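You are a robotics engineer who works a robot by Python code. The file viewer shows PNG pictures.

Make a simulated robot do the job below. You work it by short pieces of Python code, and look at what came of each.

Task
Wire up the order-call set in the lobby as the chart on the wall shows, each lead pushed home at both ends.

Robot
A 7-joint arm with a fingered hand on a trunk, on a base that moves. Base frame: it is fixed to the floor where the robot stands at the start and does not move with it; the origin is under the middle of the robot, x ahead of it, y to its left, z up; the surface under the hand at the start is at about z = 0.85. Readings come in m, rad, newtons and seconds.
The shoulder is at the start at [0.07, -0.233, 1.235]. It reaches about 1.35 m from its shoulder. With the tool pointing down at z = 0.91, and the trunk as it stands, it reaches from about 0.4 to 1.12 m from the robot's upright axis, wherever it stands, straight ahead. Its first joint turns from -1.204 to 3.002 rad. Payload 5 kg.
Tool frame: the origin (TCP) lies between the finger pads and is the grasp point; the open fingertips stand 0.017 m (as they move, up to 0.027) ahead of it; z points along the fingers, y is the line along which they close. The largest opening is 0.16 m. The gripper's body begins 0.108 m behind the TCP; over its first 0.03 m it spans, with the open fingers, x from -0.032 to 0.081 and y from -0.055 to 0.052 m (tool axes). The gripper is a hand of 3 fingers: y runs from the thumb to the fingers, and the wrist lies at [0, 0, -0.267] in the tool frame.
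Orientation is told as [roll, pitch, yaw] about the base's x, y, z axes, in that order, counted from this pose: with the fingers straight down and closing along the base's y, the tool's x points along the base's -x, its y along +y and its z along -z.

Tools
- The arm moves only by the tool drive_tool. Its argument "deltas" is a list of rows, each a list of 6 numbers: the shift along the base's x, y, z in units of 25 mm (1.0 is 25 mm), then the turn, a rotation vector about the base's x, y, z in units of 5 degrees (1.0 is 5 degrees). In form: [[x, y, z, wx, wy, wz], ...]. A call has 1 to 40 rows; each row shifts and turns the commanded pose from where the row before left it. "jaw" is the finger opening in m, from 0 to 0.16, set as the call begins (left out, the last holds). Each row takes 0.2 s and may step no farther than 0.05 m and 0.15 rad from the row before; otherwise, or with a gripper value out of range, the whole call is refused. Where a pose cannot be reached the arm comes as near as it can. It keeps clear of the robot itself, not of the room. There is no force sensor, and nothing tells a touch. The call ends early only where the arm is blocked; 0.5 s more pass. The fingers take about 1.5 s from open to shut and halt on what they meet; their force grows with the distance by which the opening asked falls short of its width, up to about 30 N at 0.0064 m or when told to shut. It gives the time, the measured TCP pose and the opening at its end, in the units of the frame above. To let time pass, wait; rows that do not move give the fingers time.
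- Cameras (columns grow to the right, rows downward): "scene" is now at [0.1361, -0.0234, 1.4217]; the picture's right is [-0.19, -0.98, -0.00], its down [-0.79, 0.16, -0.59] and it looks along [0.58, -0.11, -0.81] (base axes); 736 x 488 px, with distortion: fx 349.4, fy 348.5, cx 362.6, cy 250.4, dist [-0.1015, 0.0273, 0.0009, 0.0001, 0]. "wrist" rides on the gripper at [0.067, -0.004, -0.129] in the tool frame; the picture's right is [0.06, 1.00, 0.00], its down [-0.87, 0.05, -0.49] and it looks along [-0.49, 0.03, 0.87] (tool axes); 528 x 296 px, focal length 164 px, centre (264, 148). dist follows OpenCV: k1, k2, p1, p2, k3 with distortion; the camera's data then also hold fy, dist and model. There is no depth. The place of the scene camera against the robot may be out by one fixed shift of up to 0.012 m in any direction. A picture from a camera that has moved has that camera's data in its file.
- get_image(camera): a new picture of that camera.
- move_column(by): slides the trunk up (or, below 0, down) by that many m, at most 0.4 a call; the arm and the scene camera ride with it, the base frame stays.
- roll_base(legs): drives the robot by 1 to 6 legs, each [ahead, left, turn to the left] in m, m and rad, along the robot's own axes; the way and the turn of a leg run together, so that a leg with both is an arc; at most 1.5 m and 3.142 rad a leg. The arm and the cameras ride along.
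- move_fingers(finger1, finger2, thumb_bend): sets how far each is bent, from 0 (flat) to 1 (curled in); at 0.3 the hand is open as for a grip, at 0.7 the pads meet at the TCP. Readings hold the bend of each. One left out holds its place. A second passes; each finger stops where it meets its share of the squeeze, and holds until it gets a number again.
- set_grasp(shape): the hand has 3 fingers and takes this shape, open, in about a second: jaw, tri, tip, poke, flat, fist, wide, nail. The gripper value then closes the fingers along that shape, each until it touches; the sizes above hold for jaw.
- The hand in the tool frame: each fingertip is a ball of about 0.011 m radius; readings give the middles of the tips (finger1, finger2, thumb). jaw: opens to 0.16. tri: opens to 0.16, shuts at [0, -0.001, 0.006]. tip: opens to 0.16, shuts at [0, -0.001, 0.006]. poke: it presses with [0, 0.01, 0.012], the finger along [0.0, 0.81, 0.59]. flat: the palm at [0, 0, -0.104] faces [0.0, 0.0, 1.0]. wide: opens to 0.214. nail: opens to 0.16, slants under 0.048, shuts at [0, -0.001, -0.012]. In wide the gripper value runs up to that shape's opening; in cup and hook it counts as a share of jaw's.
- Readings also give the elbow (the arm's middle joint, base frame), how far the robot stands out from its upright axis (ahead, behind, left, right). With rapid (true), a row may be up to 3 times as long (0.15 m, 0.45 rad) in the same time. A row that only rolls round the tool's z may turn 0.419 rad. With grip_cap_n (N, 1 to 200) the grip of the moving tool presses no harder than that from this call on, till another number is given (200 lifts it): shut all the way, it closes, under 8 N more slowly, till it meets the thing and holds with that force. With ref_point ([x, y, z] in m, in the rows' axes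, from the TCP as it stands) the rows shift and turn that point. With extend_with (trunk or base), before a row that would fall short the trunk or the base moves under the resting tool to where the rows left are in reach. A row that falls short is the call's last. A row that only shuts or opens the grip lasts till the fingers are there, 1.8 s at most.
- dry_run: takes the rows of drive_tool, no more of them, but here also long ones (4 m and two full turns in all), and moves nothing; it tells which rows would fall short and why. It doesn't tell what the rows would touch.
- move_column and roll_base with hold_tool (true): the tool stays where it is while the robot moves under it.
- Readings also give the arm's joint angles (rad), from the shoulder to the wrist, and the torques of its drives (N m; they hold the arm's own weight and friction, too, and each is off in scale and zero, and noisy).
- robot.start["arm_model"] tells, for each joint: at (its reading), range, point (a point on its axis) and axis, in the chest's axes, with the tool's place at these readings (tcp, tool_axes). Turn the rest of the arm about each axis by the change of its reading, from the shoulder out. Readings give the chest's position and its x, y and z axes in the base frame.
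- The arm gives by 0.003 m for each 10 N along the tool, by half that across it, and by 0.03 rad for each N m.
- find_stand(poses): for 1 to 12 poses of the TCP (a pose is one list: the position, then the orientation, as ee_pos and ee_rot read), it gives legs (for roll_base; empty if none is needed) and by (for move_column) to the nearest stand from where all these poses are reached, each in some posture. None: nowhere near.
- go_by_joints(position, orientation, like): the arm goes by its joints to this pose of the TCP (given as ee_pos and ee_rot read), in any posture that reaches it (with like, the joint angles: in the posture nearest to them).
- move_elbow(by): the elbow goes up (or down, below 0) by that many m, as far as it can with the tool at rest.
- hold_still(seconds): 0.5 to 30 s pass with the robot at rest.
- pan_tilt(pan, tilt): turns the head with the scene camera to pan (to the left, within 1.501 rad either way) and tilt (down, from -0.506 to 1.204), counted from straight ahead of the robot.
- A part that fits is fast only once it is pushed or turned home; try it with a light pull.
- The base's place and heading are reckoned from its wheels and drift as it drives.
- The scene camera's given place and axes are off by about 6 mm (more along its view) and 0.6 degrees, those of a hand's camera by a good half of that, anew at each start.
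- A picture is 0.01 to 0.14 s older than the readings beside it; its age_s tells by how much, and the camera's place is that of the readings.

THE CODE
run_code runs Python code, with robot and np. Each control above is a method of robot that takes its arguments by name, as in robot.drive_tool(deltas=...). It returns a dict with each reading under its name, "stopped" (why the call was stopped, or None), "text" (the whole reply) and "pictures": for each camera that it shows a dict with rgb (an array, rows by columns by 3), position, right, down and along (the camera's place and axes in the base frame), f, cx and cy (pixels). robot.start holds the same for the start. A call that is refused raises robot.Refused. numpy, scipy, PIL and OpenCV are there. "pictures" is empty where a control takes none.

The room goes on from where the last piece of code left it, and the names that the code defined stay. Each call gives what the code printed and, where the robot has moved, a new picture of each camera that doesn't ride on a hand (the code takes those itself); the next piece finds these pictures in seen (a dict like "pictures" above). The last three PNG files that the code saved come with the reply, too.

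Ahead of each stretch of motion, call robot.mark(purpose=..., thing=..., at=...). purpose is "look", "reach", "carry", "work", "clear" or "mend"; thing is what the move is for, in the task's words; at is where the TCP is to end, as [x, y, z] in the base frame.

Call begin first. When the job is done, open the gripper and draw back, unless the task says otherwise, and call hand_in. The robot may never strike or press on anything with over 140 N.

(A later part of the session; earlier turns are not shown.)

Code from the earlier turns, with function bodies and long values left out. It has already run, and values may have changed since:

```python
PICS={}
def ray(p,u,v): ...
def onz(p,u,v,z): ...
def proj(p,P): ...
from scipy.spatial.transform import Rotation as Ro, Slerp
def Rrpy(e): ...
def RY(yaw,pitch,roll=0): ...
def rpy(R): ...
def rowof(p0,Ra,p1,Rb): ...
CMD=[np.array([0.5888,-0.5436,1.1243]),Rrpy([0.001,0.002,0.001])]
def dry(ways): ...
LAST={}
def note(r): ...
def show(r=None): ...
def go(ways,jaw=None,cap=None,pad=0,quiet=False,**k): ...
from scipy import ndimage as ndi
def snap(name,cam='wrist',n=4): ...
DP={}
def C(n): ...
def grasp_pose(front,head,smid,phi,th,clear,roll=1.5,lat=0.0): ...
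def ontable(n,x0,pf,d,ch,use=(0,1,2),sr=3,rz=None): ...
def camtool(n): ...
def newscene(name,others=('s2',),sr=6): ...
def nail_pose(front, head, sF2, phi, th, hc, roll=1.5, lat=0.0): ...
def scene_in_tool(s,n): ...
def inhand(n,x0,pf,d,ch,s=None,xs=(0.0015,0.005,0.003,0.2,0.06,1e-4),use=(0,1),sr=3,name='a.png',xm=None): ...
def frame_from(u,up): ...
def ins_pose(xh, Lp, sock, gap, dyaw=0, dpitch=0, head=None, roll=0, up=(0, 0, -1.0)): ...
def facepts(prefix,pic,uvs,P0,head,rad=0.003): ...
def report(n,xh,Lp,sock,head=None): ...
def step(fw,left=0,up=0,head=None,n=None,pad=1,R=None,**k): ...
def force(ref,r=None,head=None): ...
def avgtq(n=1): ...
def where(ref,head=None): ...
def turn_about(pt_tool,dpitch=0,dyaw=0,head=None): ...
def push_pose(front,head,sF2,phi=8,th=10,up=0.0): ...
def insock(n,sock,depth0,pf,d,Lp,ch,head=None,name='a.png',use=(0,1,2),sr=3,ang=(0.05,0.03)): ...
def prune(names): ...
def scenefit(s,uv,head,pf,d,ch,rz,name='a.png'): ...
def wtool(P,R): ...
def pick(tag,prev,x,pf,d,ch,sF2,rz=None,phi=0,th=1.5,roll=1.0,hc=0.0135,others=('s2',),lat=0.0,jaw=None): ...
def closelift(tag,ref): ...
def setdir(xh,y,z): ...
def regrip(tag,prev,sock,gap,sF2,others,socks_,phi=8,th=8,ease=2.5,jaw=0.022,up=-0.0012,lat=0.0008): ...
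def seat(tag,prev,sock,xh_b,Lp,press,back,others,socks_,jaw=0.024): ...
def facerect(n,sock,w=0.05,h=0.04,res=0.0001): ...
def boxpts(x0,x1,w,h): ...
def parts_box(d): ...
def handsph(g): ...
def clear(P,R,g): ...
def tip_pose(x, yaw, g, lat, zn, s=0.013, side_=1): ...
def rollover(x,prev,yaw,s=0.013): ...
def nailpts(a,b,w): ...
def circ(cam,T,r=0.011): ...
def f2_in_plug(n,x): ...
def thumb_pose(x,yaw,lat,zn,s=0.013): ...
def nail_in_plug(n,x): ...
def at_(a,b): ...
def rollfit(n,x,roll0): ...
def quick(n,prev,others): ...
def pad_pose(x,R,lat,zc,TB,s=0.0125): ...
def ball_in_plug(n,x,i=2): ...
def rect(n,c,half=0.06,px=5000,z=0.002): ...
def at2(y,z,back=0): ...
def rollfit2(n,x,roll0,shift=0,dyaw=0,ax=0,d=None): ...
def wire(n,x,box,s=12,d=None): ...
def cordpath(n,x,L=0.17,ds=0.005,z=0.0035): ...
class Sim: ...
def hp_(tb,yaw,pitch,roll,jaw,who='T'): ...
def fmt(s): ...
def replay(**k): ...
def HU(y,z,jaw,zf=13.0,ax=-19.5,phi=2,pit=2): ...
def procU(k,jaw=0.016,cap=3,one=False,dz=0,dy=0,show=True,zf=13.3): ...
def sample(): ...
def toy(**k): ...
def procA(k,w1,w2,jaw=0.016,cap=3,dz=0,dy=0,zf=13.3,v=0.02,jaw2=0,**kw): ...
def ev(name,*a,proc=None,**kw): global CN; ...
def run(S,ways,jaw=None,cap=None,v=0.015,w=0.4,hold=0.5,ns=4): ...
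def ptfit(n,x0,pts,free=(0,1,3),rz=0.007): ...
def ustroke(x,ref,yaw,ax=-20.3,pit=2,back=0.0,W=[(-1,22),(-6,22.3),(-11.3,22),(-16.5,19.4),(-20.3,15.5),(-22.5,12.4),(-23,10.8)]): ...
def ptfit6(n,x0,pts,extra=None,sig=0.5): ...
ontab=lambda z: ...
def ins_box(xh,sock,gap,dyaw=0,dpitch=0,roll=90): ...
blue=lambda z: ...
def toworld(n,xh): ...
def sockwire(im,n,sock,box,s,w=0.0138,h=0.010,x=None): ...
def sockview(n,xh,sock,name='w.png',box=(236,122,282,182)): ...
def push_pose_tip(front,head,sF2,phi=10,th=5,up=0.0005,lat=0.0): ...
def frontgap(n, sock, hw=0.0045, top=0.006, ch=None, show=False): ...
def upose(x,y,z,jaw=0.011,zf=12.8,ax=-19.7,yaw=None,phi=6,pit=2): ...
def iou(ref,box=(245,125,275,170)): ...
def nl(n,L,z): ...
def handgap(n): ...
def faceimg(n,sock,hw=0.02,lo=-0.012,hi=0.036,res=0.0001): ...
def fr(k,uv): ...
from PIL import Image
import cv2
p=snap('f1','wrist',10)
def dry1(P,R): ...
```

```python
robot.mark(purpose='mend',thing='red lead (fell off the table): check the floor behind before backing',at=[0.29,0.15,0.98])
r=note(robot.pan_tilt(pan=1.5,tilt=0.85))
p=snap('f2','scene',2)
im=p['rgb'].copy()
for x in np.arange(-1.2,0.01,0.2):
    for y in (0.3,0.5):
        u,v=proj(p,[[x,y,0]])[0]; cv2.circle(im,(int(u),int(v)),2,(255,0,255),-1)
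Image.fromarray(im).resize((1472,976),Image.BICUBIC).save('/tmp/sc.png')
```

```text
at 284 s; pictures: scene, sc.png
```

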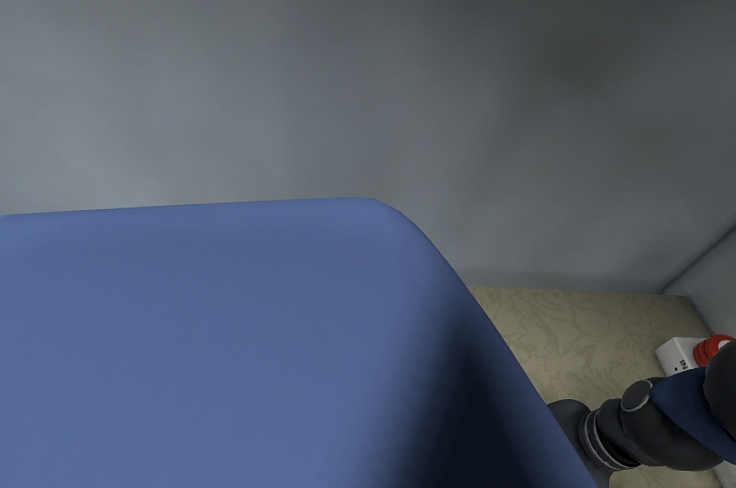

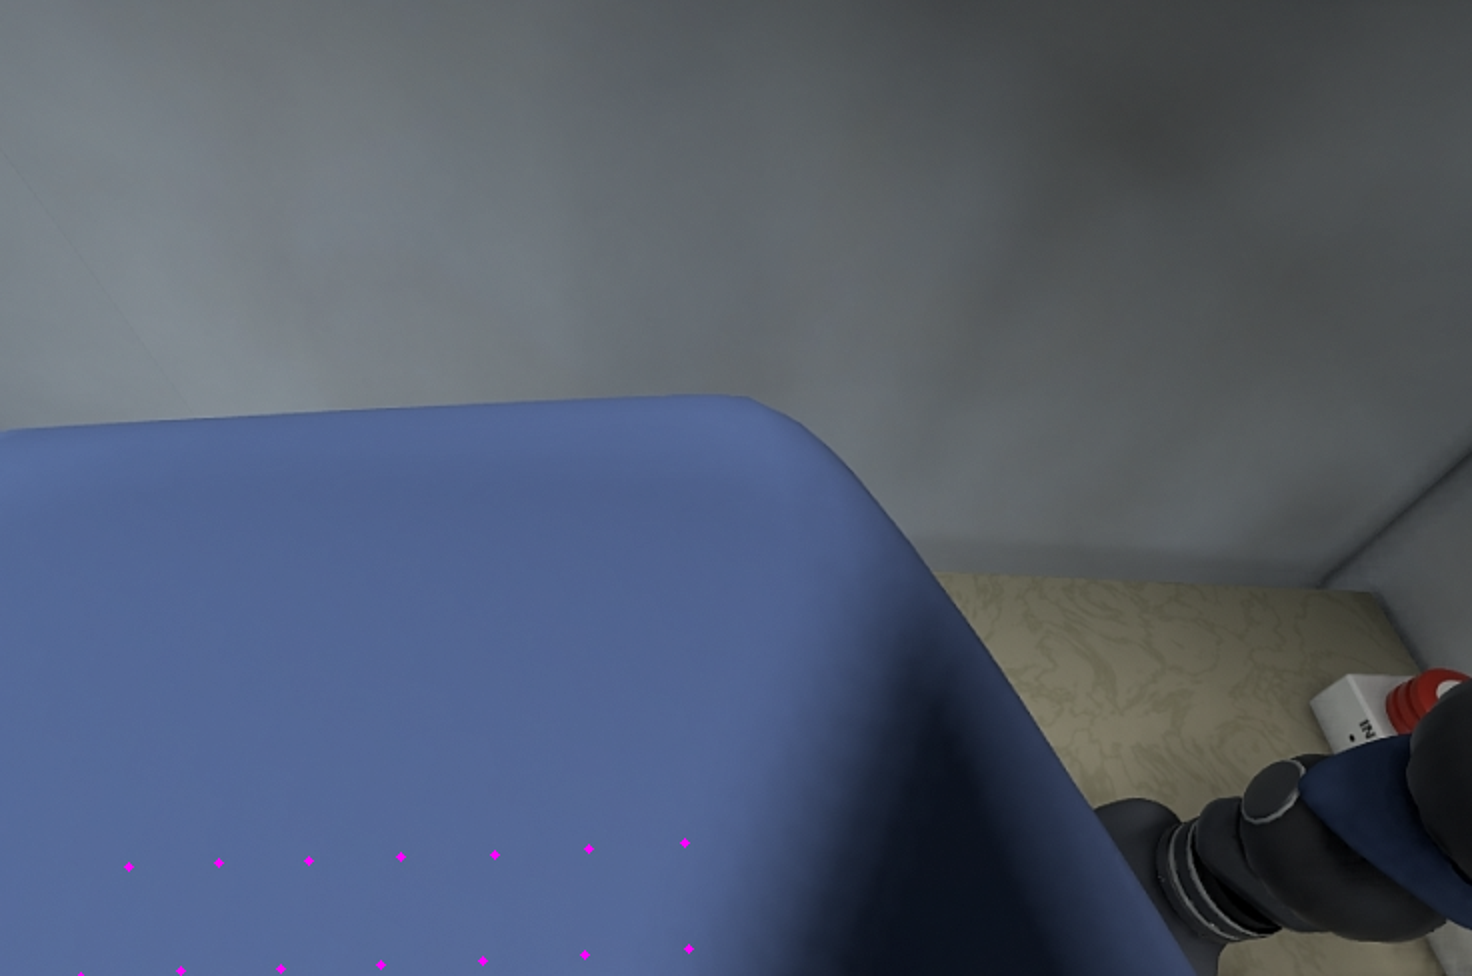

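```python
r=note(robot.pan_tilt(pan=-0.1,tilt=0.9))
P,R=(0.28,0.26,1.0),RY(-5,-42,0)
t=dry1(P,R); print(t)
if 'every row' in t:
    r=go([(P,R)],v=0.03,pad=1)
    p=snap('f3','wrist',4); im=np.clip(p['rgb']*1.2,0,255).astype(np.uint8); im=np.array(Image.fromarray(im).resize((1584,888),Image.BICUBIC))
    for x in np.arange(-1.0,0.01,0.2):
        for y in (-0.3,0,0.3):
            u,v=proj(p,[[x,y,0]])[0]*3+1; cv2.circle(im,(int(u),int(v)),3,(255,0,255),-1)
    Image.fromarray(im).save('/tmp/wr.png')
```

```text
every row is in reach
fingertips at the last pose, as now bent (base frame): [[0.268, 0.316, 1.006], [0.291, 0.314, 0.986], [0.27, 0.203, 0.997]]
t 287.9 stop None pos [0.2794, 0.2604, 1.0008] rot° [-0.57 42.17 -5.5 ] gap 0.0894 
 q [1.6, -0.04, -1.759, 2.0, -0.965, 0.562, 2.238] tq [41.01, 0.11, 17.41, -2.02, 1.71, 1.36, 0.17] 
 tips [[0.0156, 0.0554, 0.007], [-0.0151, 0.0549, 0.0056], [-0.0007, -0.0566, 0.0047]] err mm [-0.6  0.4  0.8] chest [0.0051, -0.0022, 1.3567]
at 288 s; pictures: scene, wr.png
```

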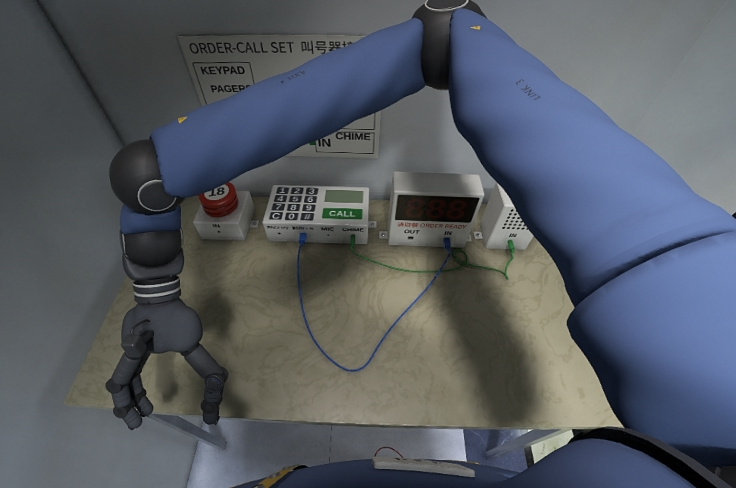

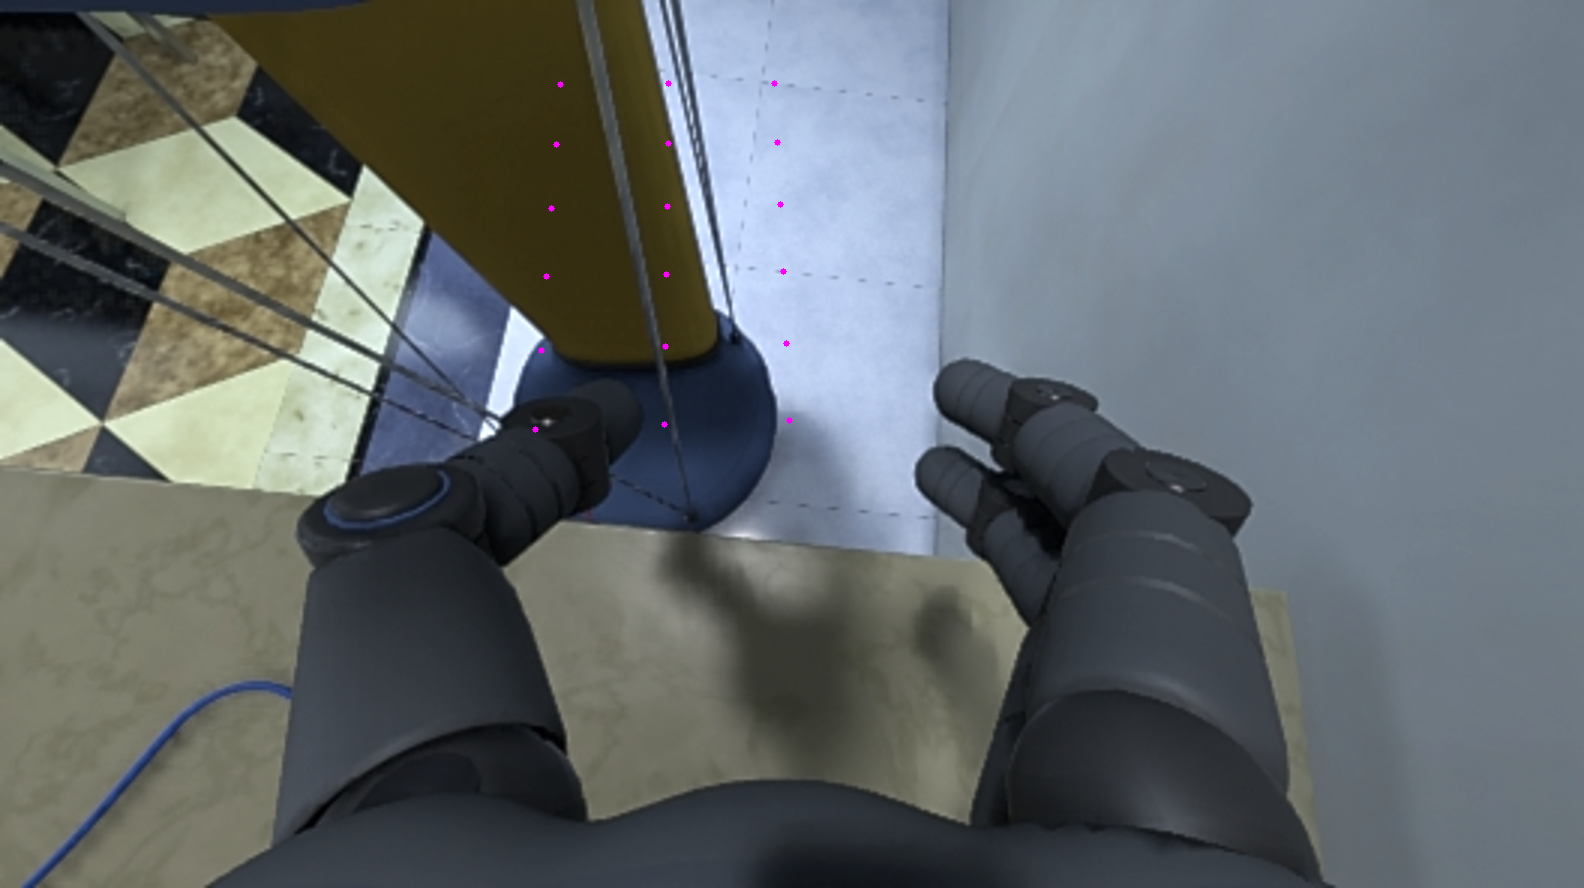

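```python
def Rz(a): return Ro.from_euler('z',a).as_matrix()
def basepose(): b=LAST['robot x, y, heading']; return np.array([b[0],b[1],0.]),Rz(b[2])
def drive(legs,**k):
    t0,R0=basepose(); r=note(robot.roll_base(legs=legs,**k)); t1,R1=basepose()
    if not k.get('hold_tool'):
        CMD[0]=t1+R1@R0.T@(CMD[0]-t0); CMD[1]=R1@R0.T@CMD[1]
    show(r); print(r['robot x, y, heading'])
    if r['stopped']: print(r['text'])
    return r
robot.mark(purpose='mend',thing='red lead (fell on my base): back off from the table',at=[-0.27,0.26,1.0])
r=drive([[-0.55,0,0]])
p=snap('f4','wrist',4); Image.fromarray(np.clip(p['rgb']*1.3,0,255).astype(np.uint8)).resize((1584,888),Image.BICUBIC).save('/tmp/wr.png')
```

```text
t 291.7 stop None pos [-0.2736, 0.2582, 1.001] rot° [-0.46 42.34 -5.9 ] gap 0.0894 
 q [1.6, -0.037, -1.761, 2.0, -0.965, 0.562, 2.236] tq [40.47, -0.25, 17.7, -1.66, 1.7, 1.55, 0.17] 
 tips [[0.0156, 0.0554, 0.007], [-0.0151, 0.0549, 0.0056], [-0.0007, -0.0566, 0.0047]] err mm [-1.7 -4.3  1. ] chest [-0.5476, -0.0012, 1.3569]
[-0.5533, 0.0001, -0.001]
at 292 s; pictures: scene, wr.png
```

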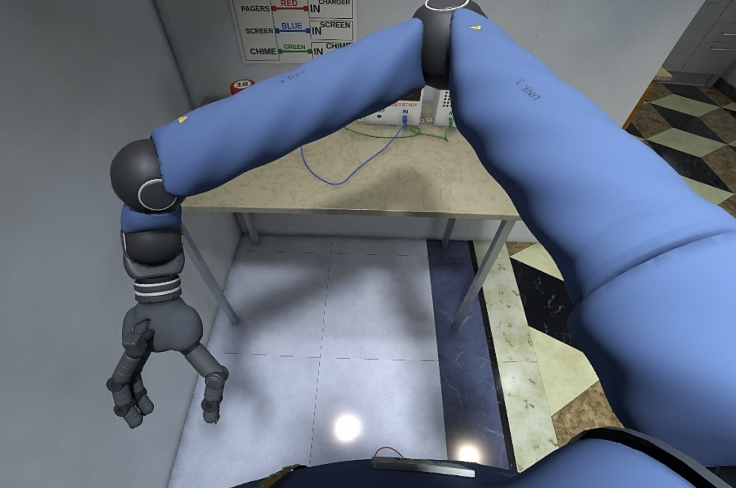

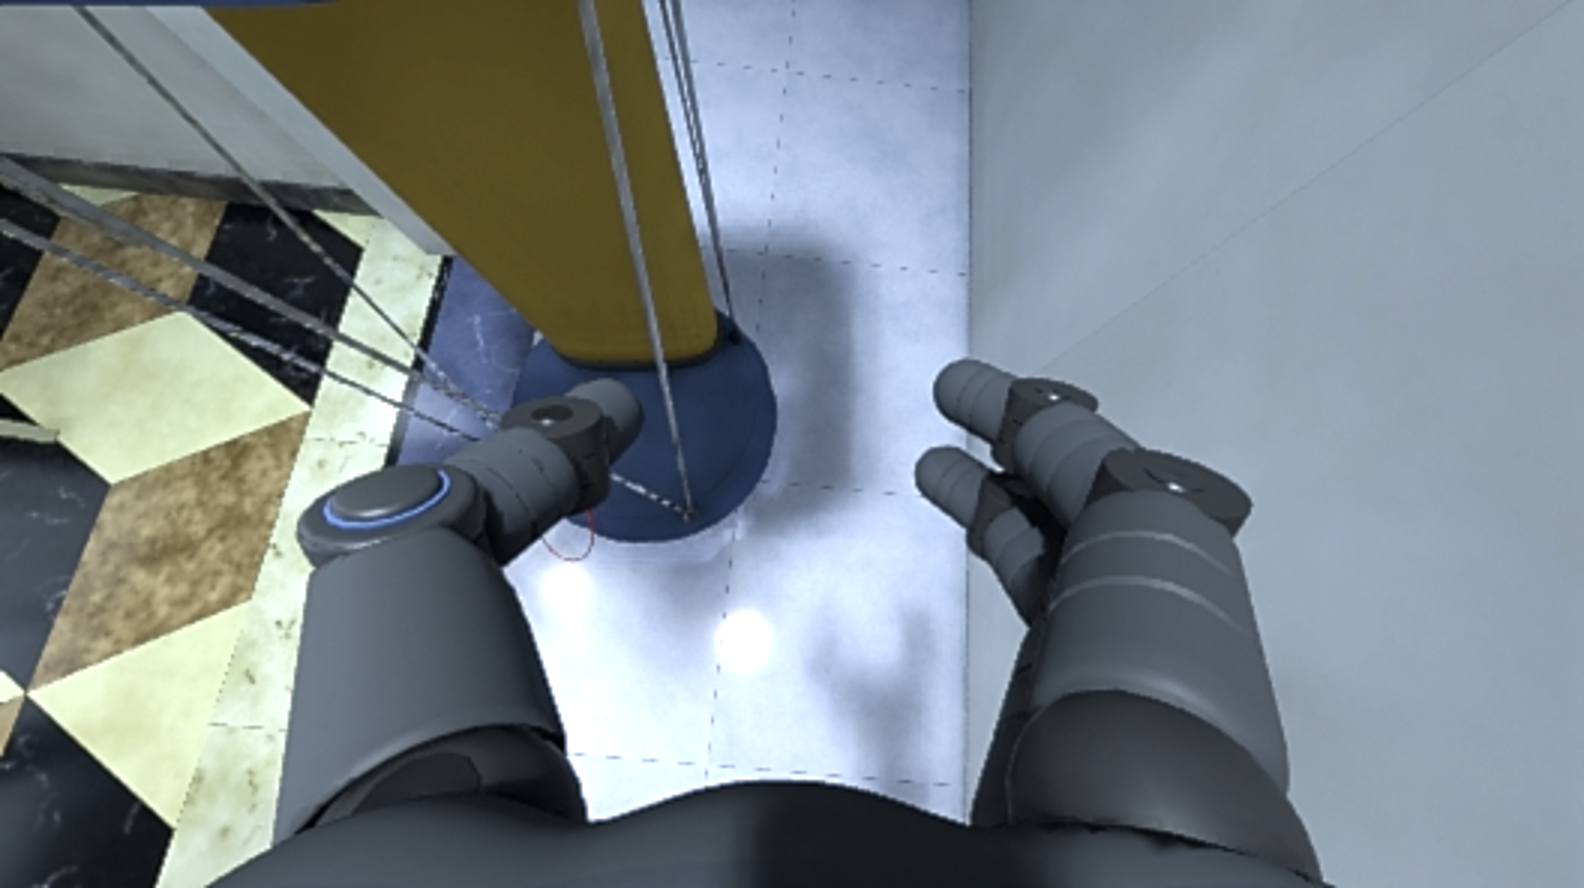

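```python
B0,RB=basepose(); print(B0)
def rel(x,y,z): return B0+RB@np.array([x,y,z])
for yaw in (-90,-60,0,90):
    print(yaw); dry([(rel(0.40,0.10,0.78),RY(yaw/2,-20,0)),(rel(0.36,-0.10,0.42),RY(yaw,0,0)),(rel(0.32,-0.11,0.24),RY(yaw,0,0))])
```

```text
[-0.5533  0.0001  0.    ]
-90
every row is in reach
fingertips at the last pose, as now bent (base frame): [[-0.181, -0.1, 0.234], [-0.181, -0.13, 0.234], [-0.293, -0.114, 0.236]]
-60
every row is in reach
fingertips at the last pose, as now bent (base frame): [[-0.196, -0.074, 0.234], [-0.181, -0.1, 0.234], [-0.286, -0.142, 0.236]]
0
every row is in reach
fingertips at the last pose, as now bent (base frame): [[-0.251, -0.059, 0.234], [-0.221, -0.059, 0.234], [-0.237, -0.171, 0.236]]
90
every row is in reach
fingertips at the last pose, as now bent (base frame): [[-0.291, -0.129, 0.234], [-0.291, -0.099, 0.234], [-0.179, -0.115, 0.236]]
at 292 s; pictures: scene
```

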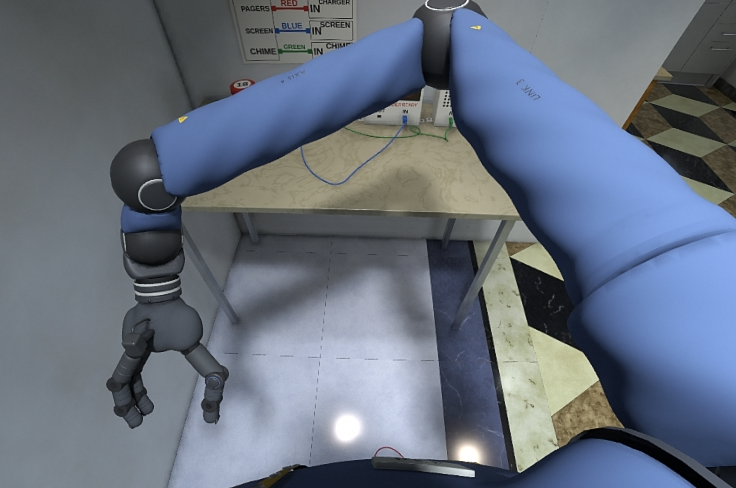

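```python
CMD[0]=np.array(LAST['ee_pos']); CMD[1]=Rrpy(LAST['ee_rot'])
robot.mark(purpose='mend',thing='red lead (fell on my base): reach down to its loop',at=rel(0.35,-0.09,0.42).round(3).tolist())
r=go([(rel(0.38,0.10,0.78),RY(-40,-20,0)),(rel(0.35,-0.09,0.42),RY(-90,0,0))],jaw=0.05,v=0.04,pad=1,smooth=3)
print(LAST['elbow'])
p=snap('f5','wrist',4); Image.fromarray(np.clip(p['rgb']*1.3,0,255).astype(np.uint8)).resize((1584,888),Image.BICUBIC).save('/tmp/wr.png')
```

```text
t 296.3 stop None pos [-0.2051, -0.0893, 0.419] rot° [ -0.06   0.11 -89.78] gap 0.0494 
 q [0.806, 0.496, -2.023, 1.744, -0.794, -0.785, 2.649] tq [29.0, 5.11, 8.3, 8.09, 0.28, 0.56, 0.22] 
 tips [[0.015, 0.0358, -0.0102], [-0.0153, 0.0356, -0.0095], [-0.0001, -0.0367, -0.011]] err mm [-1.7  0.9 -1. ] chest [-0.5509, -0.004, 1.3555]
[-0.1281, -0.4727, 0.9942]
at 296 s; pictures: scene, wr.png
```

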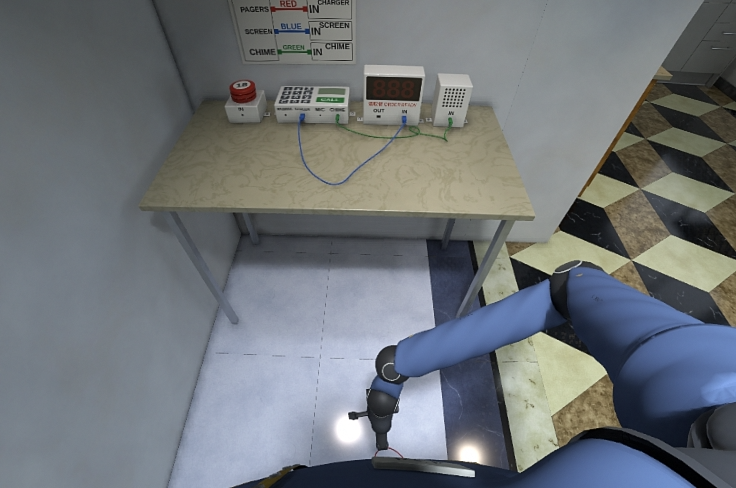

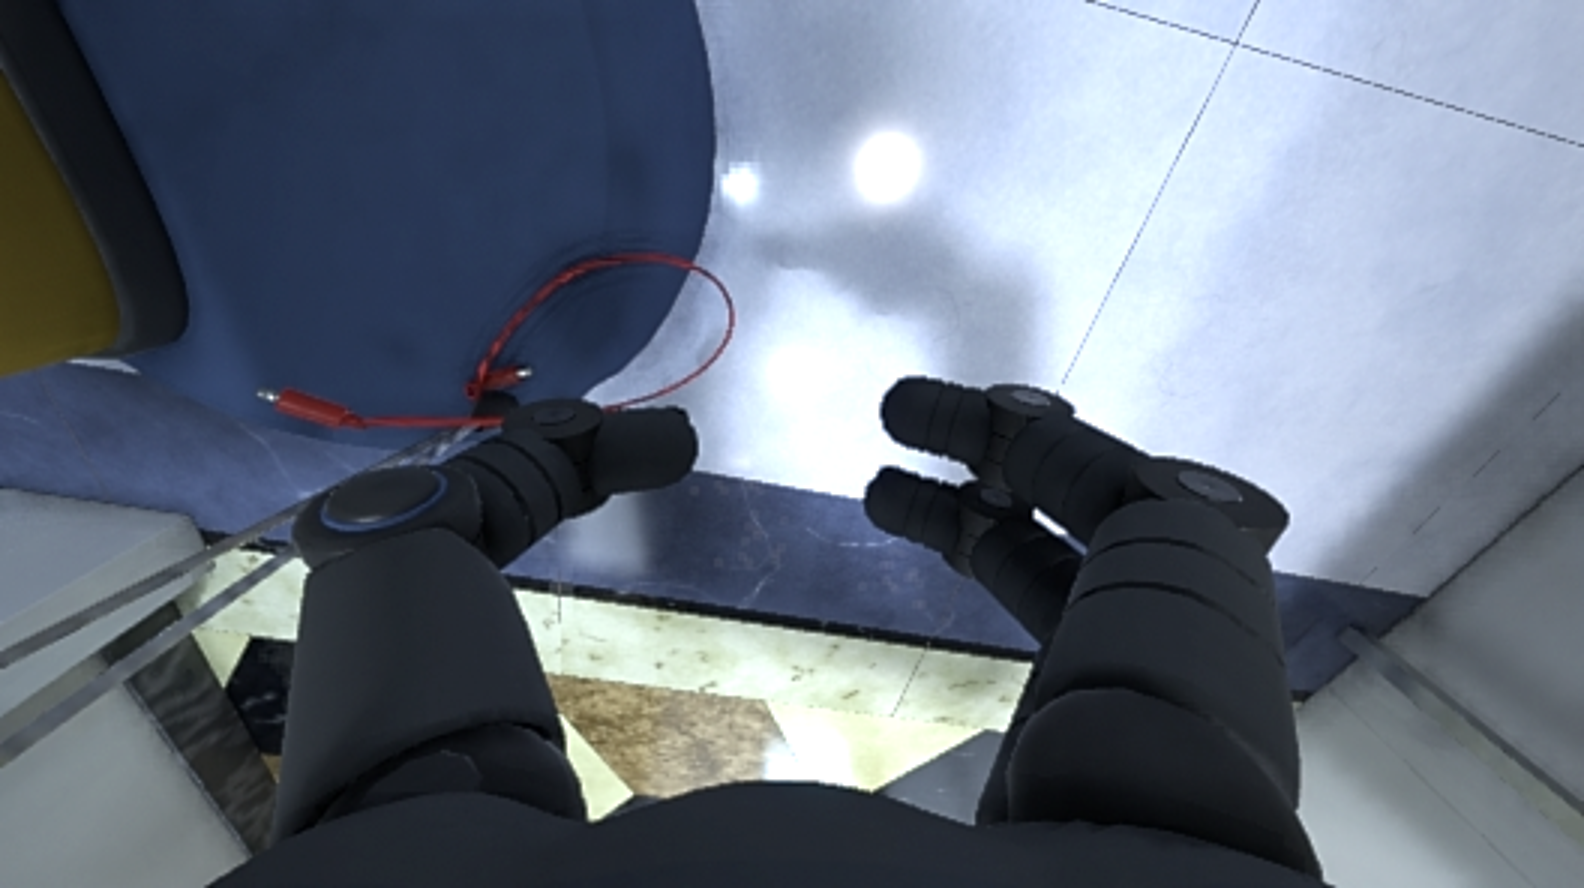

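```python
p=snap('f5','wrist',8)
Image.fromarray(np.clip(p['rgb'][70:155,75:255]*1.8,0,255).astype(np.uint8)).resize((1800,850),Image.BICUBIC).save('/tmp/wr.png')
for n in ('f1','f3','f4','f5'): DP[n]=np.zeros(6)
def relcam(n,b):
    q=dict(C(n)); t=np.array([b[0],b[1],0]); Rr=Rz(b[2]).T
    q.update(position=Rr@(q['position']-t),right=Rr@q['right'],down=Rr@q['down'],along=Rr@q['along']); return q
c1=relcam('f1',[-0.0009,-0.003,0.001]); c5=relcam('f5',LAST['robot x, y, heading']); c4=relcam('f4',LAST['robot x, y, heading'])
def tri(obs):
    A=np.zeros((3,3));b=np.zeros(3)
    for c,uv in obs:
        o,d=ray(c,*uv); d=d/np.linalg.norm(d); M=np.eye(3)-np.outer(d,d); A+=M; b+=M@o
    X=np.linalg.solve(A,b); return X,[np.round(proj(c,[X])[0]-uv,1).tolist() for c,uv in obs]
print(tri([(c1,(189.0,69.2)),(c5,(86.8,131.2))])); print(tri([(c1,(198.1,88.0)),(c5,(174.5,123.7))]))
```

```text
(array([ 0.0877, -0.1377,  0.3246]), [[0.3, -0.1], [0.2, 0.8]])
(array([ 0.1578, -0.1619,  0.2084]), [[-0.3, 0.1], [-0.1, -0.7]])
at 296 s; pictures: wr.png
```

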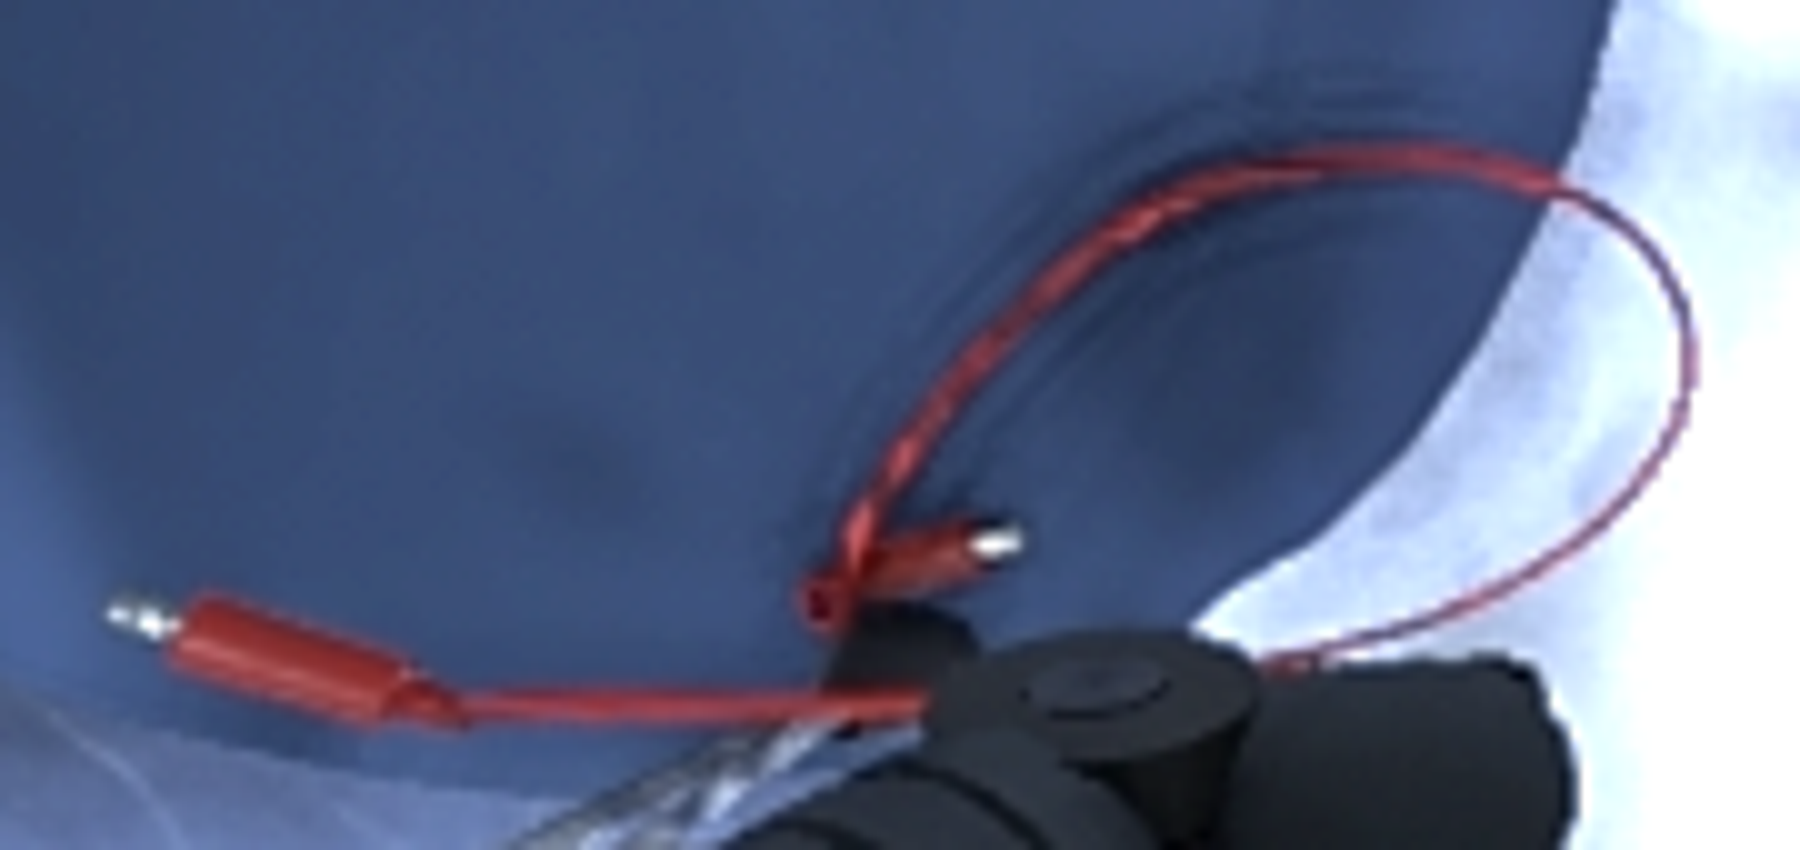

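```python
from scipy.interpolate import CubicSpline
from scipy.spatial import cKDTree
def redness(rgb):
    a=rgb.astype(float)+8; return np.log(a[...,0])-np.log(a[...,1])
def ridge(p,pts,hw=2.5,stepn=2.0):
    pts=np.array(pts,float); s=np.r_[0,np.cumsum(np.linalg.norm(np.diff(pts,axis=0),axis=1))]
    cs=CubicSpline(s,pts); t=np.arange(0,s[-1],stepn); P=cs(t); D=cs(t,1); D/=np.linalg.norm(D,axis=1)[:,None]; N=np.c_[-D[:,1],D[:,0]]
    im=redness(p['rgb']); o=np.linspace(-hw,hw,21); out=[]
    for a,n_ in zip(P,N):
        v=ndi.map_coordinates(im,(a+o[:,None]*n_).T[::-1],order=1); w=np.clip(v-(v.min()+v.max())/2,0,None); out.append(a+n_*(w@o)/w.sum())
    return np.array(out)
z5=lambda pts:[(75+x/10-0.45,70+y/10-0.45) for x,y in pts]
z1=lambda pts:[(160+x/14-0.46,50+y/14-0.46) for x,y in pts]
L5a=ridge(PICS['f5'],z5([(470,712),(700,708),(915,703)]))
L5b=ridge(PICS['f5'],z5([(1270,668),(1420,625),(1560,555),(1660,455),(1690,350),(1650,245),(1550,180),(1400,155),(1250,175),(1100,245),(980,350),(900,460),(850,550)]))
L1=ridge(PICS['f1'],z1([(415,410),(440,490),(480,610),(520,720),(600,835),(700,908),(780,918),(830,870),(830,780),(780,680),(700,600),(600,535),(520,480)]),hw=1.5,stepn=1.0)
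cs1=cKDTree(np.vstack([L1[i]+np.linspace(0,1,10)[:,None]*(L1[i+1]-L1[i]) for i in range(len(L1)-1)]))
for L in (L5a[::4],L5b[::3]):
    for uv in L:
        zs=np.arange(0.1,0.42,0.002); X=np.array([onz(c5,*uv,z) for z in zs]); d,_=cs1.query(proj(c1,X))
        loc=[i for i in range(1,len(zs)-1) if d[i]<=d[i-1] and d[i]<=d[i+1] and d[i]<0.8]
        print(uv.round(0),[np.round(X[i],3).tolist() for i in loc])
```

```text
[122. 141.] [[0.125, -0.155, 0.314], [0.14, -0.146, 0.33], [0.156, -0.135, 0.348]]
[130. 140.] [[0.122, -0.163, 0.296], [0.138, -0.153, 0.314], [0.157, -0.14, 0.336]]
[138. 140.] [[0.161, -0.145, 0.326]]
[146. 140.] [[0.167, -0.149, 0.318]]
[154. 140.] [[0.174, -0.153, 0.31], [0.196, -0.135, 0.342]]
[162. 140.] [[0.178, -0.158, 0.296], [0.196, -0.143, 0.324], [0.25, -0.098, 0.406]]
[202. 136.] [[0.225, -0.177, 0.236], [0.239, -0.158, 0.274]]
[207. 135.] [[0.223, -0.191, 0.196], [0.238, -0.171, 0.238], [0.256, -0.146, 0.29]]
[213. 133.] [[0.222, -0.21, 0.144], [0.237, -0.186, 0.196], [0.256, -0.157, 0.258]]
[219. 131.] [[0.227, -0.221, 0.104], [0.234, -0.21, 0.13], [0.239, -0.201, 0.15], [0.242, -0.195, 0.162], [0.256, -0.172, 0.214], [0.274, -0.142, 0.28]]
[224. 129.] [[0.248, -0.204, 0.124], [0.249, -0.201, 0.13], [0.252, -0.196, 0.142], [0.254, -0.192, 0.152], [0.256, -0.188, 0.16], [0.262, -0.177, 0.186], [0.274, -0.155, 0.238]]
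[229. 126.] [[0.268, -0.183, 0.152], [0.269, -0.181, 0.156], [0.27, -0.179, 0.16], [0.275, -0.169, 0.186]]
[234. 122.] [[0.276, -0.181, 0.126], [0.278, -0.178, 0.136], [0.28, -0.172, 0.15], [0.285, -0.161, 0.18]]
[238. 118.] [[0.296, -0.147, 0.188]]
[242. 113.] [[0.303, -0.138, 0.178]]
[243. 107.] [[0.308, -0.119, 0.194]]
[243. 101.] [[0.304, -0.113, 0.166]]
[240.  96.] [[0.301, -0.096, 0.192]]
[236.  92.] [[0.285, -0.097, 0.148], [0.297, -0.082, 0.226]]
[231.  89.] [[0.266, -0.098, 0.108], [0.266, -0.098, 0.112], [0.267, -0.097, 0.116], [0.268, -0.096, 0.122], [0.278, -0.086, 0.178], [0.283, -0.082, 0.202], [0.284, -0.08, 0.21], [0.294, -0.07, 0.266]]
[225.  87.] [[0.262, -0.086, 0.156], [0.263, -0.085, 0.16], [0.293, -0.061, 0.302]]
[219.  85.] [[0.255, -0.08, 0.184], [0.292, -0.055, 0.334]]
[213.  85.] [[0.248, -0.077, 0.204], [0.292, -0.052, 0.358]]
[207.  86.] [[0.239, -0.078, 0.212], [0.291, -0.049, 0.376]]
[201.  87.] [[0.229, -0.079, 0.216], [0.29, -0.048, 0.392]]
[195.  88.] [[0.219, -0.082, 0.222], [0.291, -0.046, 0.408]]
[190.  91.] [[0.208, -0.087, 0.222]]
[185.  94.] [[0.198, -0.094, 0.224]]
[180.  98.] [[0.189, -0.101, 0.226]]
[176. 102.] [[0.18, -0.109, 0.228]]
[172. 106.] [[0.17, -0.118, 0.228]]
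[168. 111.] [[0.161, -0.128, 0.228]]
[165. 116.] [[0.152, -0.139, 0.228]]
[162. 121.] [[0.15, -0.147, 0.238]]
at 296 s; pictures: none, as the robot has not moved
```

```python
import re
Cq=np.array([0.301,-0.138,0.183])
def cagepose(Cq,yaw,roll,depth=0.024,side=0):
    R=RY(yaw,0,roll); return rel(*Cq)-R@np.array([0,side,-depth]),R
for roll in (0,-20,-35,-50,-70):
    P,R=cagepose(Cq,-113,roll)
    t=robot.dry_run(deltas=[rowof(CMD[0],CMD[1],P-0.08*R[:,2],R),rowof(P-0.08*R[:,2],R,P,R)])['text']
    print(roll,(P-B0).round(3),t.split('\n')[0][:420]);print()
```

```text
0 [ 0.301 -0.138  0.159] would fall short: row 2 (row 2: the arm would meet the robot's body; short by 0.043 m and 0.0 rad; no clear posture reaches the last pose from here; it does with the base 0.0 m ahead and 0.1 to the left; with extend_with the robot looks for a place from which the rows are in reach)

-20 [ 0.293 -0.135  0.16 ] would fall short: row 2 (row 2: the arm would meet the robot's body; short by 0.024 m and 0.0 rad; no clear posture reaches the last pose from here; it does with the base 0.0 m ahead and 0.1 to the left; with extend_with the robot looks for a place from which the rows are in reach)

-35 [ 0.288 -0.133  0.163] would fall short: row 2 (row 2: the arm would meet the robot's body; short by 0.011 m and 0.0 rad; no clear posture reaches the last pose from here; it does with the base 0.0 m ahead and 0.1 to the left and the trunk moved by -0.15; with extend_with the robot looks for a place from which the rows are in reach)

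-50 [ 0.284 -0.131  0.168] would fall short: row 2 (row 2: the arm is stretched; short by 0.038 m and 0.0 rad; the last pose is in reach with the trunk moved by -0.1 m; with extend_with the robot looks for a place from which the rows are in reach)

-70 [ 0.28  -0.129  0.175] would fall short: row 1, 2 (row 1: joint 3 at its end (1 is at the shoulder); short by 0.057 m and 0.314 rad; the last pose is in reach with the trunk moved by -0.2 m; with extend_with the robot looks for a place from which the rows are in reach)
at 296 s; pictures: scene
```

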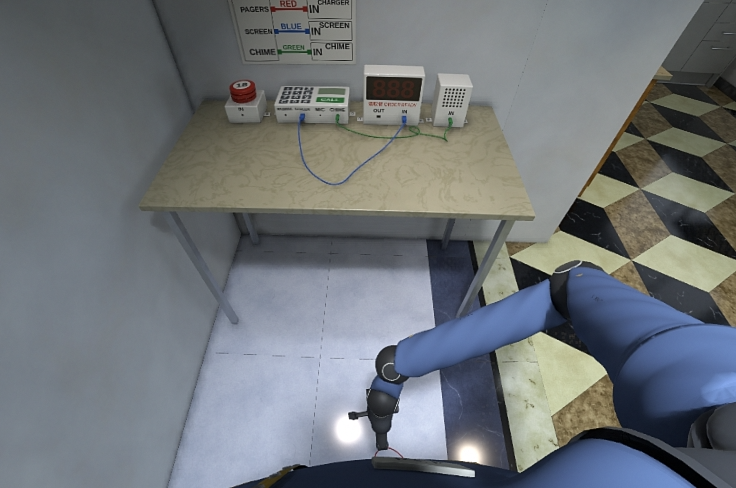

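```python
Pg,Rg=cagepose(Cq,-113,-52)
Ppre=Pg-0.06*Rg[:,2]
t=dry1(Ppre+[0,0,0.16],Rg); print(t)
def column(by,**k):
    z0=LAST['chest position'][2]; r=note(robot.move_column(by=by,**k))
    if not k.get('hold_tool'): CMD[0]=CMD[0]+[0,0,by]
    show(r)
    if r['stopped']: print(r['text'])
    return r
if 'every row' in t:
    robot.mark(purpose='mend',thing='red lead (fell on my base): reach for its loop',at=Pg.round(3).tolist())
    go([(Ppre+[0,0,0.16],Rg)],jaw=0.032,cap=8)
    column(-0.16)
    p=snap('f6','wrist',4); DP['f6']=np.zeros(6); Image.fromarray(np.clip(p['rgb']*1.3,0,255).astype(np.uint8)).resize((1584,888),Image.BICUBIC).save('/tmp/wr.png')
```

```text
every row is in reach
fingertips at the last pose, as now bent (base frame): [[-0.194, -0.147, 0.343], [-0.206, -0.174, 0.344], [-0.24, -0.143, 0.401]]
t 298.8 stop None pos [-0.2269, -0.1483, 0.3648] rot° [ -52.2    -0.06 -112.64] gap 0.0325 
 q [0.716, 0.398, -1.873, 0.995, -1.136, 0.415, 2.494] tq [33.03, 6.79, 6.6, 2.56, -1.45, 1.44, 0.19] 
 tips [[0.0148, 0.0264, -0.0121], [-0.0145, 0.0259, -0.012], [-0.0012, -0.0283, -0.0132]] err mm [-0.6  1.  -0.4] chest [-0.5504, -0.0048, 1.3578]
t 301.3 stop None pos [-0.2265, -0.1484, 0.2047] rot° [ -52.2    -0.06 -112.64] gap 0.0325 
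 q [0.726, 0.396, -1.894, 1.0, -1.121, 0.428, 2.506] tq [32.98, 7.14, 6.46, 1.95, -1.52, 1.61, 0.22] 
 tips [[0.0148, 0.0264, -0.0121], [-0.0145, 0.0259, -0.012], [-0.0012, -0.0283, -0.0132]] err mm [-0.2  0.9 -0.5] chest [-0.5497, -0.0048, 1.1988]
at 301 s; pictures: scene, wr.png
```

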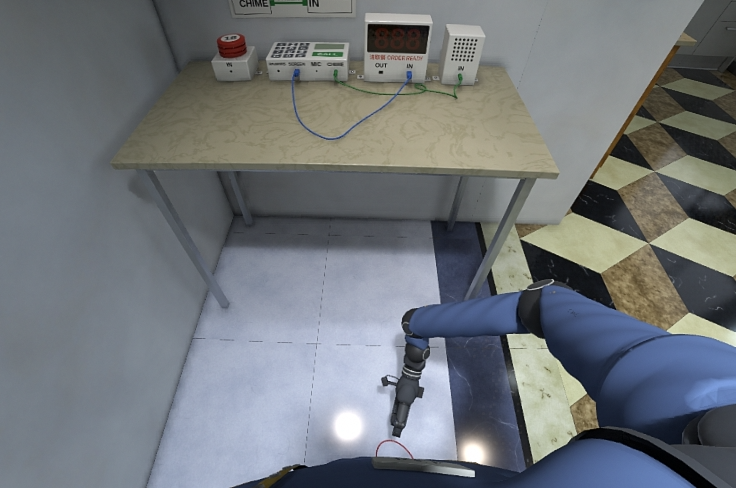

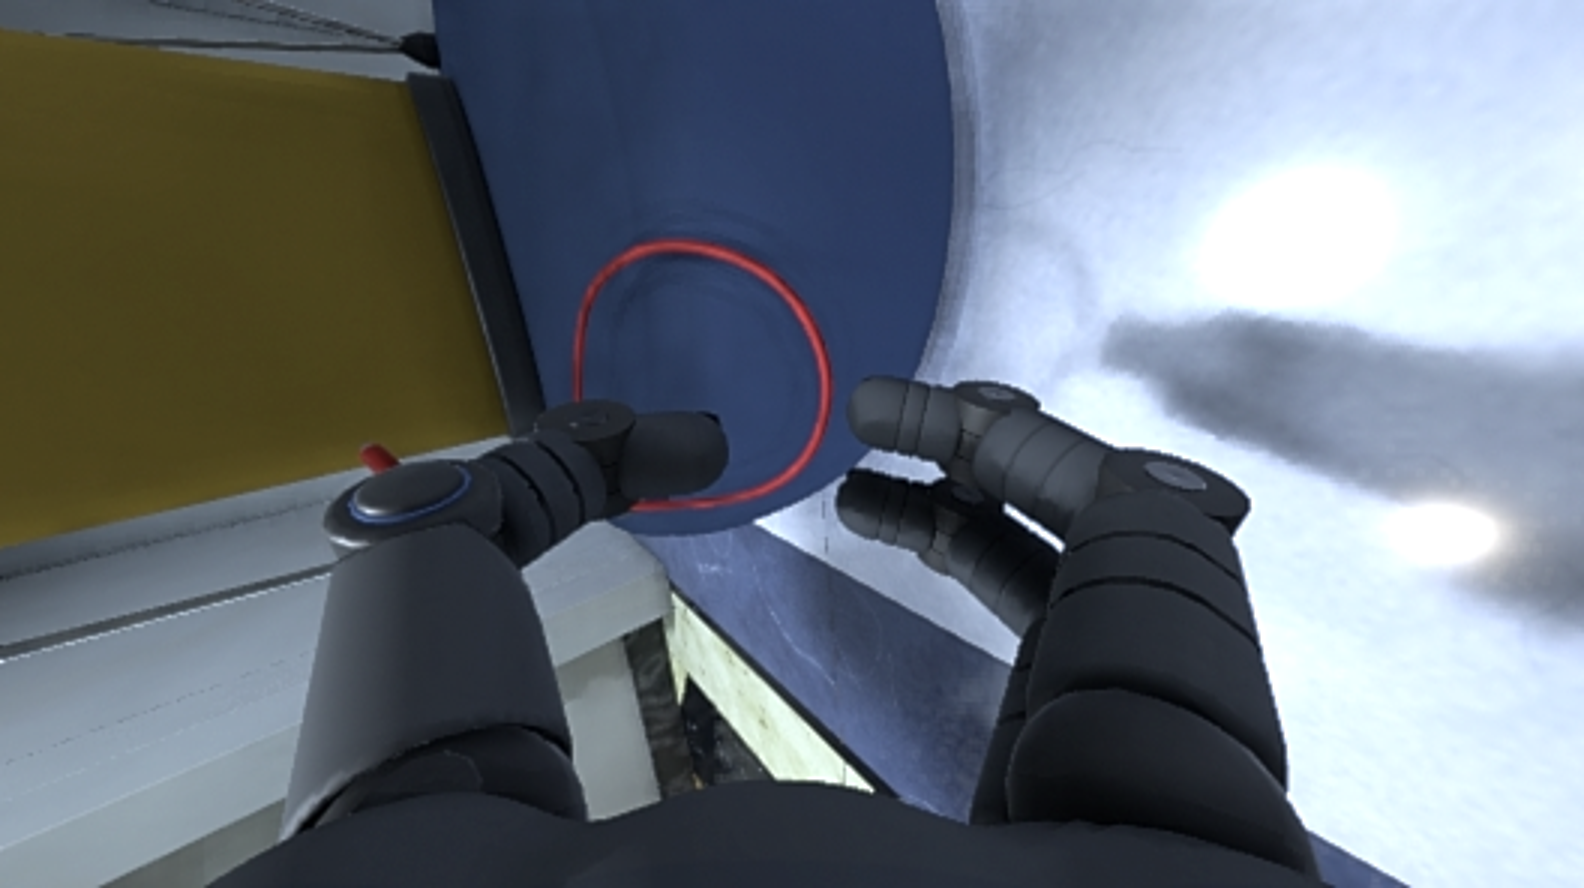

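```python
c6=relcam('f6',LAST['robot x, y, heading'])
z6=lambda pts:[(x/3-0.33,y/3-0.33) for x,y in pts]
L6=ridge(PICS['f6'],z6([(640,505),(700,503),(760,492),(805,455),(826,390),(810,325),(765,275),(700,248),(640,253),(598,285),(580,340),(578,395)]),hw=4,stepn=2)
L5f=np.vstack([L5b[i]+np.linspace(0,1,10)[:,None]*(L5b[i+1]-L5b[i]) for i in range(len(L5b)-1)]); cs5=cKDTree(L5f)
CUR=[]
for uv in L6[::3]:
    o,d_=ray(c6,*uv); d_=d_/np.linalg.norm(d_); ts=np.arange(0.08,0.4,0.001); X=o+ts[:,None]*d_; d,_=cs5.query(proj(c5,X)); d1,_=cs1.query(proj(c1,X))
    i=np.argmin(d**2+d1**2); CUR.append(X[i])
    print(uv.round(0),X[i].round(3),round(d[i],2),round(d1[i],2),'tool',np.round(CMD[1].T@(rel(*X[i])-CMD[0])*1e3))
```

```text
[213. 168.] [ 0.219 -0.184  0.222] 0.19 0.7 tool [-75. -66.  57.]
[219. 168.] [ 0.222 -0.186  0.214] 0.16 0.6 tool [-75. -58.  59.]
[225. 168.] [ 0.222 -0.189  0.206] 0.09 0.56 tool [-77. -50.  63.]
[231. 167.] [ 0.223 -0.191  0.197] 0.04 0.42 tool [-79. -42.  68.]
[237. 167.] [ 0.224 -0.194  0.187] 0.27 0.28 tool [-81. -34.  73.]
[243. 166.] [ 0.234 -0.192  0.182] 0.01 0.28 tool [-76. -24.  69.]
[249. 164.] [ 0.241 -0.191  0.176] 0.04 0.03 tool [-72. -16.  68.]
[254. 163.] [ 0.248 -0.189  0.17 ] 0.19 0.21 tool [-67.  -8.  67.]
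[260. 160.] [ 0.26  -0.184  0.168] 0.08 0.05 tool [-58.  -0.  61.]
[264. 156.] [ 0.27  -0.178  0.165] 0.12 0.08 tool [-49.   6.  57.]
[268. 151.] [ 0.278 -0.171  0.163] 0.1 0.17 tool [-40.  11.  54.]
[272. 146.] [ 0.286 -0.164  0.163] 0.09 0.35 tool [-30.  14.  52.]
[274. 140.] [ 0.293 -0.156  0.163] 0.14 0.53 tool [-20.  15.  49.]
[275. 134.] [ 0.298 -0.148  0.164] 0.22 0.29 tool [-11.  16.  46.]
[275. 128.] [ 0.302 -0.141  0.165] 0.1 0.27 tool [-2. 15. 46.]
[275. 122.] [ 0.304 -0.134  0.166] 0.1 0.53 tool [ 5. 14. 45.]
[273. 116.] [ 0.306 -0.127  0.169] 0.22 0.62 tool [12. 11. 45.]
[271. 111.] [ 0.306 -0.12   0.17 ] 0.03 0.53 tool [18.  8. 46.]
[268. 105.] [ 0.305 -0.114  0.173] 0.07 0.17 tool [23.  5. 47.]
[265. 100.] [ 0.303 -0.108  0.174] 0.11 0.16 tool [28.  1. 49.]
[261.  96.] [ 0.301 -0.103  0.177] 0.08 0.07 tool [32. -4. 50.]
[256.  92.] [ 0.299 -0.098  0.181] 0.08 0.29 tool [36. -9. 51.]
[251.  88.] [ 0.298 -0.094  0.186] 0.22 0.35 tool [ 39. -15.  50.]
[245.  86.] [ 0.262 -0.083  0.169] 0.04 0.05 tool [ 35. -24.  90.]
[240.  84.] [ 0.267 -0.082  0.18 ] 0.11 0.19 tool [ 38. -30.  80.]
[234.  82.] [ 0.267 -0.08   0.188] 0.15 0.23 tool [ 40. -37.  76.]
[228.  82.] [ 0.299 -0.087  0.212] 0.09 0.05 tool [ 46. -36.  36.]
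[222.  82.] [ 0.259 -0.077  0.199] 0.21 0.23 tool [ 40. -51.  75.]
[216.  82.] [ 0.254 -0.076  0.204] 0.21 0.17 tool [ 38. -59.  76.]
[210.  85.] [ 0.246 -0.077  0.209] 0.04 0.06 tool [ 35. -66.  79.]
[204.  88.] [ 0.235 -0.078  0.212] 0.07 0.09 tool [ 29. -75.  84.]
[200.  92.] [ 0.223 -0.081  0.216] 0.11 0.12 tool [ 22. -83.  90.]
[197.  97.] [ 0.212 -0.085  0.218] 0.06 0.16 tool [ 14. -91.  95.]
[195. 103.] [ 0.202 -0.091  0.22 ] 0.06 0.19 tool [  5. -96. 100.]
[193. 109.] [ 0.193 -0.098  0.221] 0.24 0.13 tool [  -5. -101.  103.]
[193. 115.] [ 0.183 -0.106  0.222] 0.15 0.29 tool [ -16. -105.  108.]
[192. 122.] [ 0.174 -0.114  0.222] 0.29 0.25 tool [ -28. -109.  111.]
[192. 128.] [ 0.165 -0.123  0.223] 0.08 0.33 tool [ -40. -112.  115.]
at 301 s; pictures: none, as the robot has not moved
```

```python
Cq=np.array([0.3015,-0.142,0.165])
Pg,Rg=cagepose(Cq,-113,-52,depth=0.027)
W=[(Pg-0.04*Rg[:,2],Rg),(Pg,Rg)]
t=dry(W)['text']
if 'every row' in t:
    go(W,v=0.012,pad=1,smooth=1)
    p=snap('f7','wrist',4); DP['f7']=np.zeros(6); Image.fromarray(np.clip(p['rgb']*1.5,0,255).astype(np.uint8)).resize((1584,888),Image.BICUBIC).save('/tmp/wr.png')
    print(proj(C('f7'),[rel(*Cq)])*3)
```

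```text
every row is in reach
fingertips at the last pose, as now bent (base frame): [[-0.243, -0.13, 0.135], [-0.255, -0.158, 0.135], [-0.279, -0.131, 0.178]]
t 304.2 stop None pos [-0.2698, -0.1357, 0.1501] rot° [ -52.2    -0.06 -112.64] gap 0.0325 
 q [0.641, 0.323, -1.908, 0.86, -1.077, 0.435, 2.456] tq [29.07, 5.53, 6.02, 2.07, -1.72, 1.76, 0.1] 
 tips [[0.0148, 0.0264, -0.0121], [-0.0145, 0.0259, -0.012], [-0.0012, -0.0283, -0.0132]] err mm [ 1.7 -1.8  1.7] chest [-0.5498, -0.0047, 1.1987]
[[780.0053 468.036 ]]
at 304 s; pictures: scene, wr.png
```

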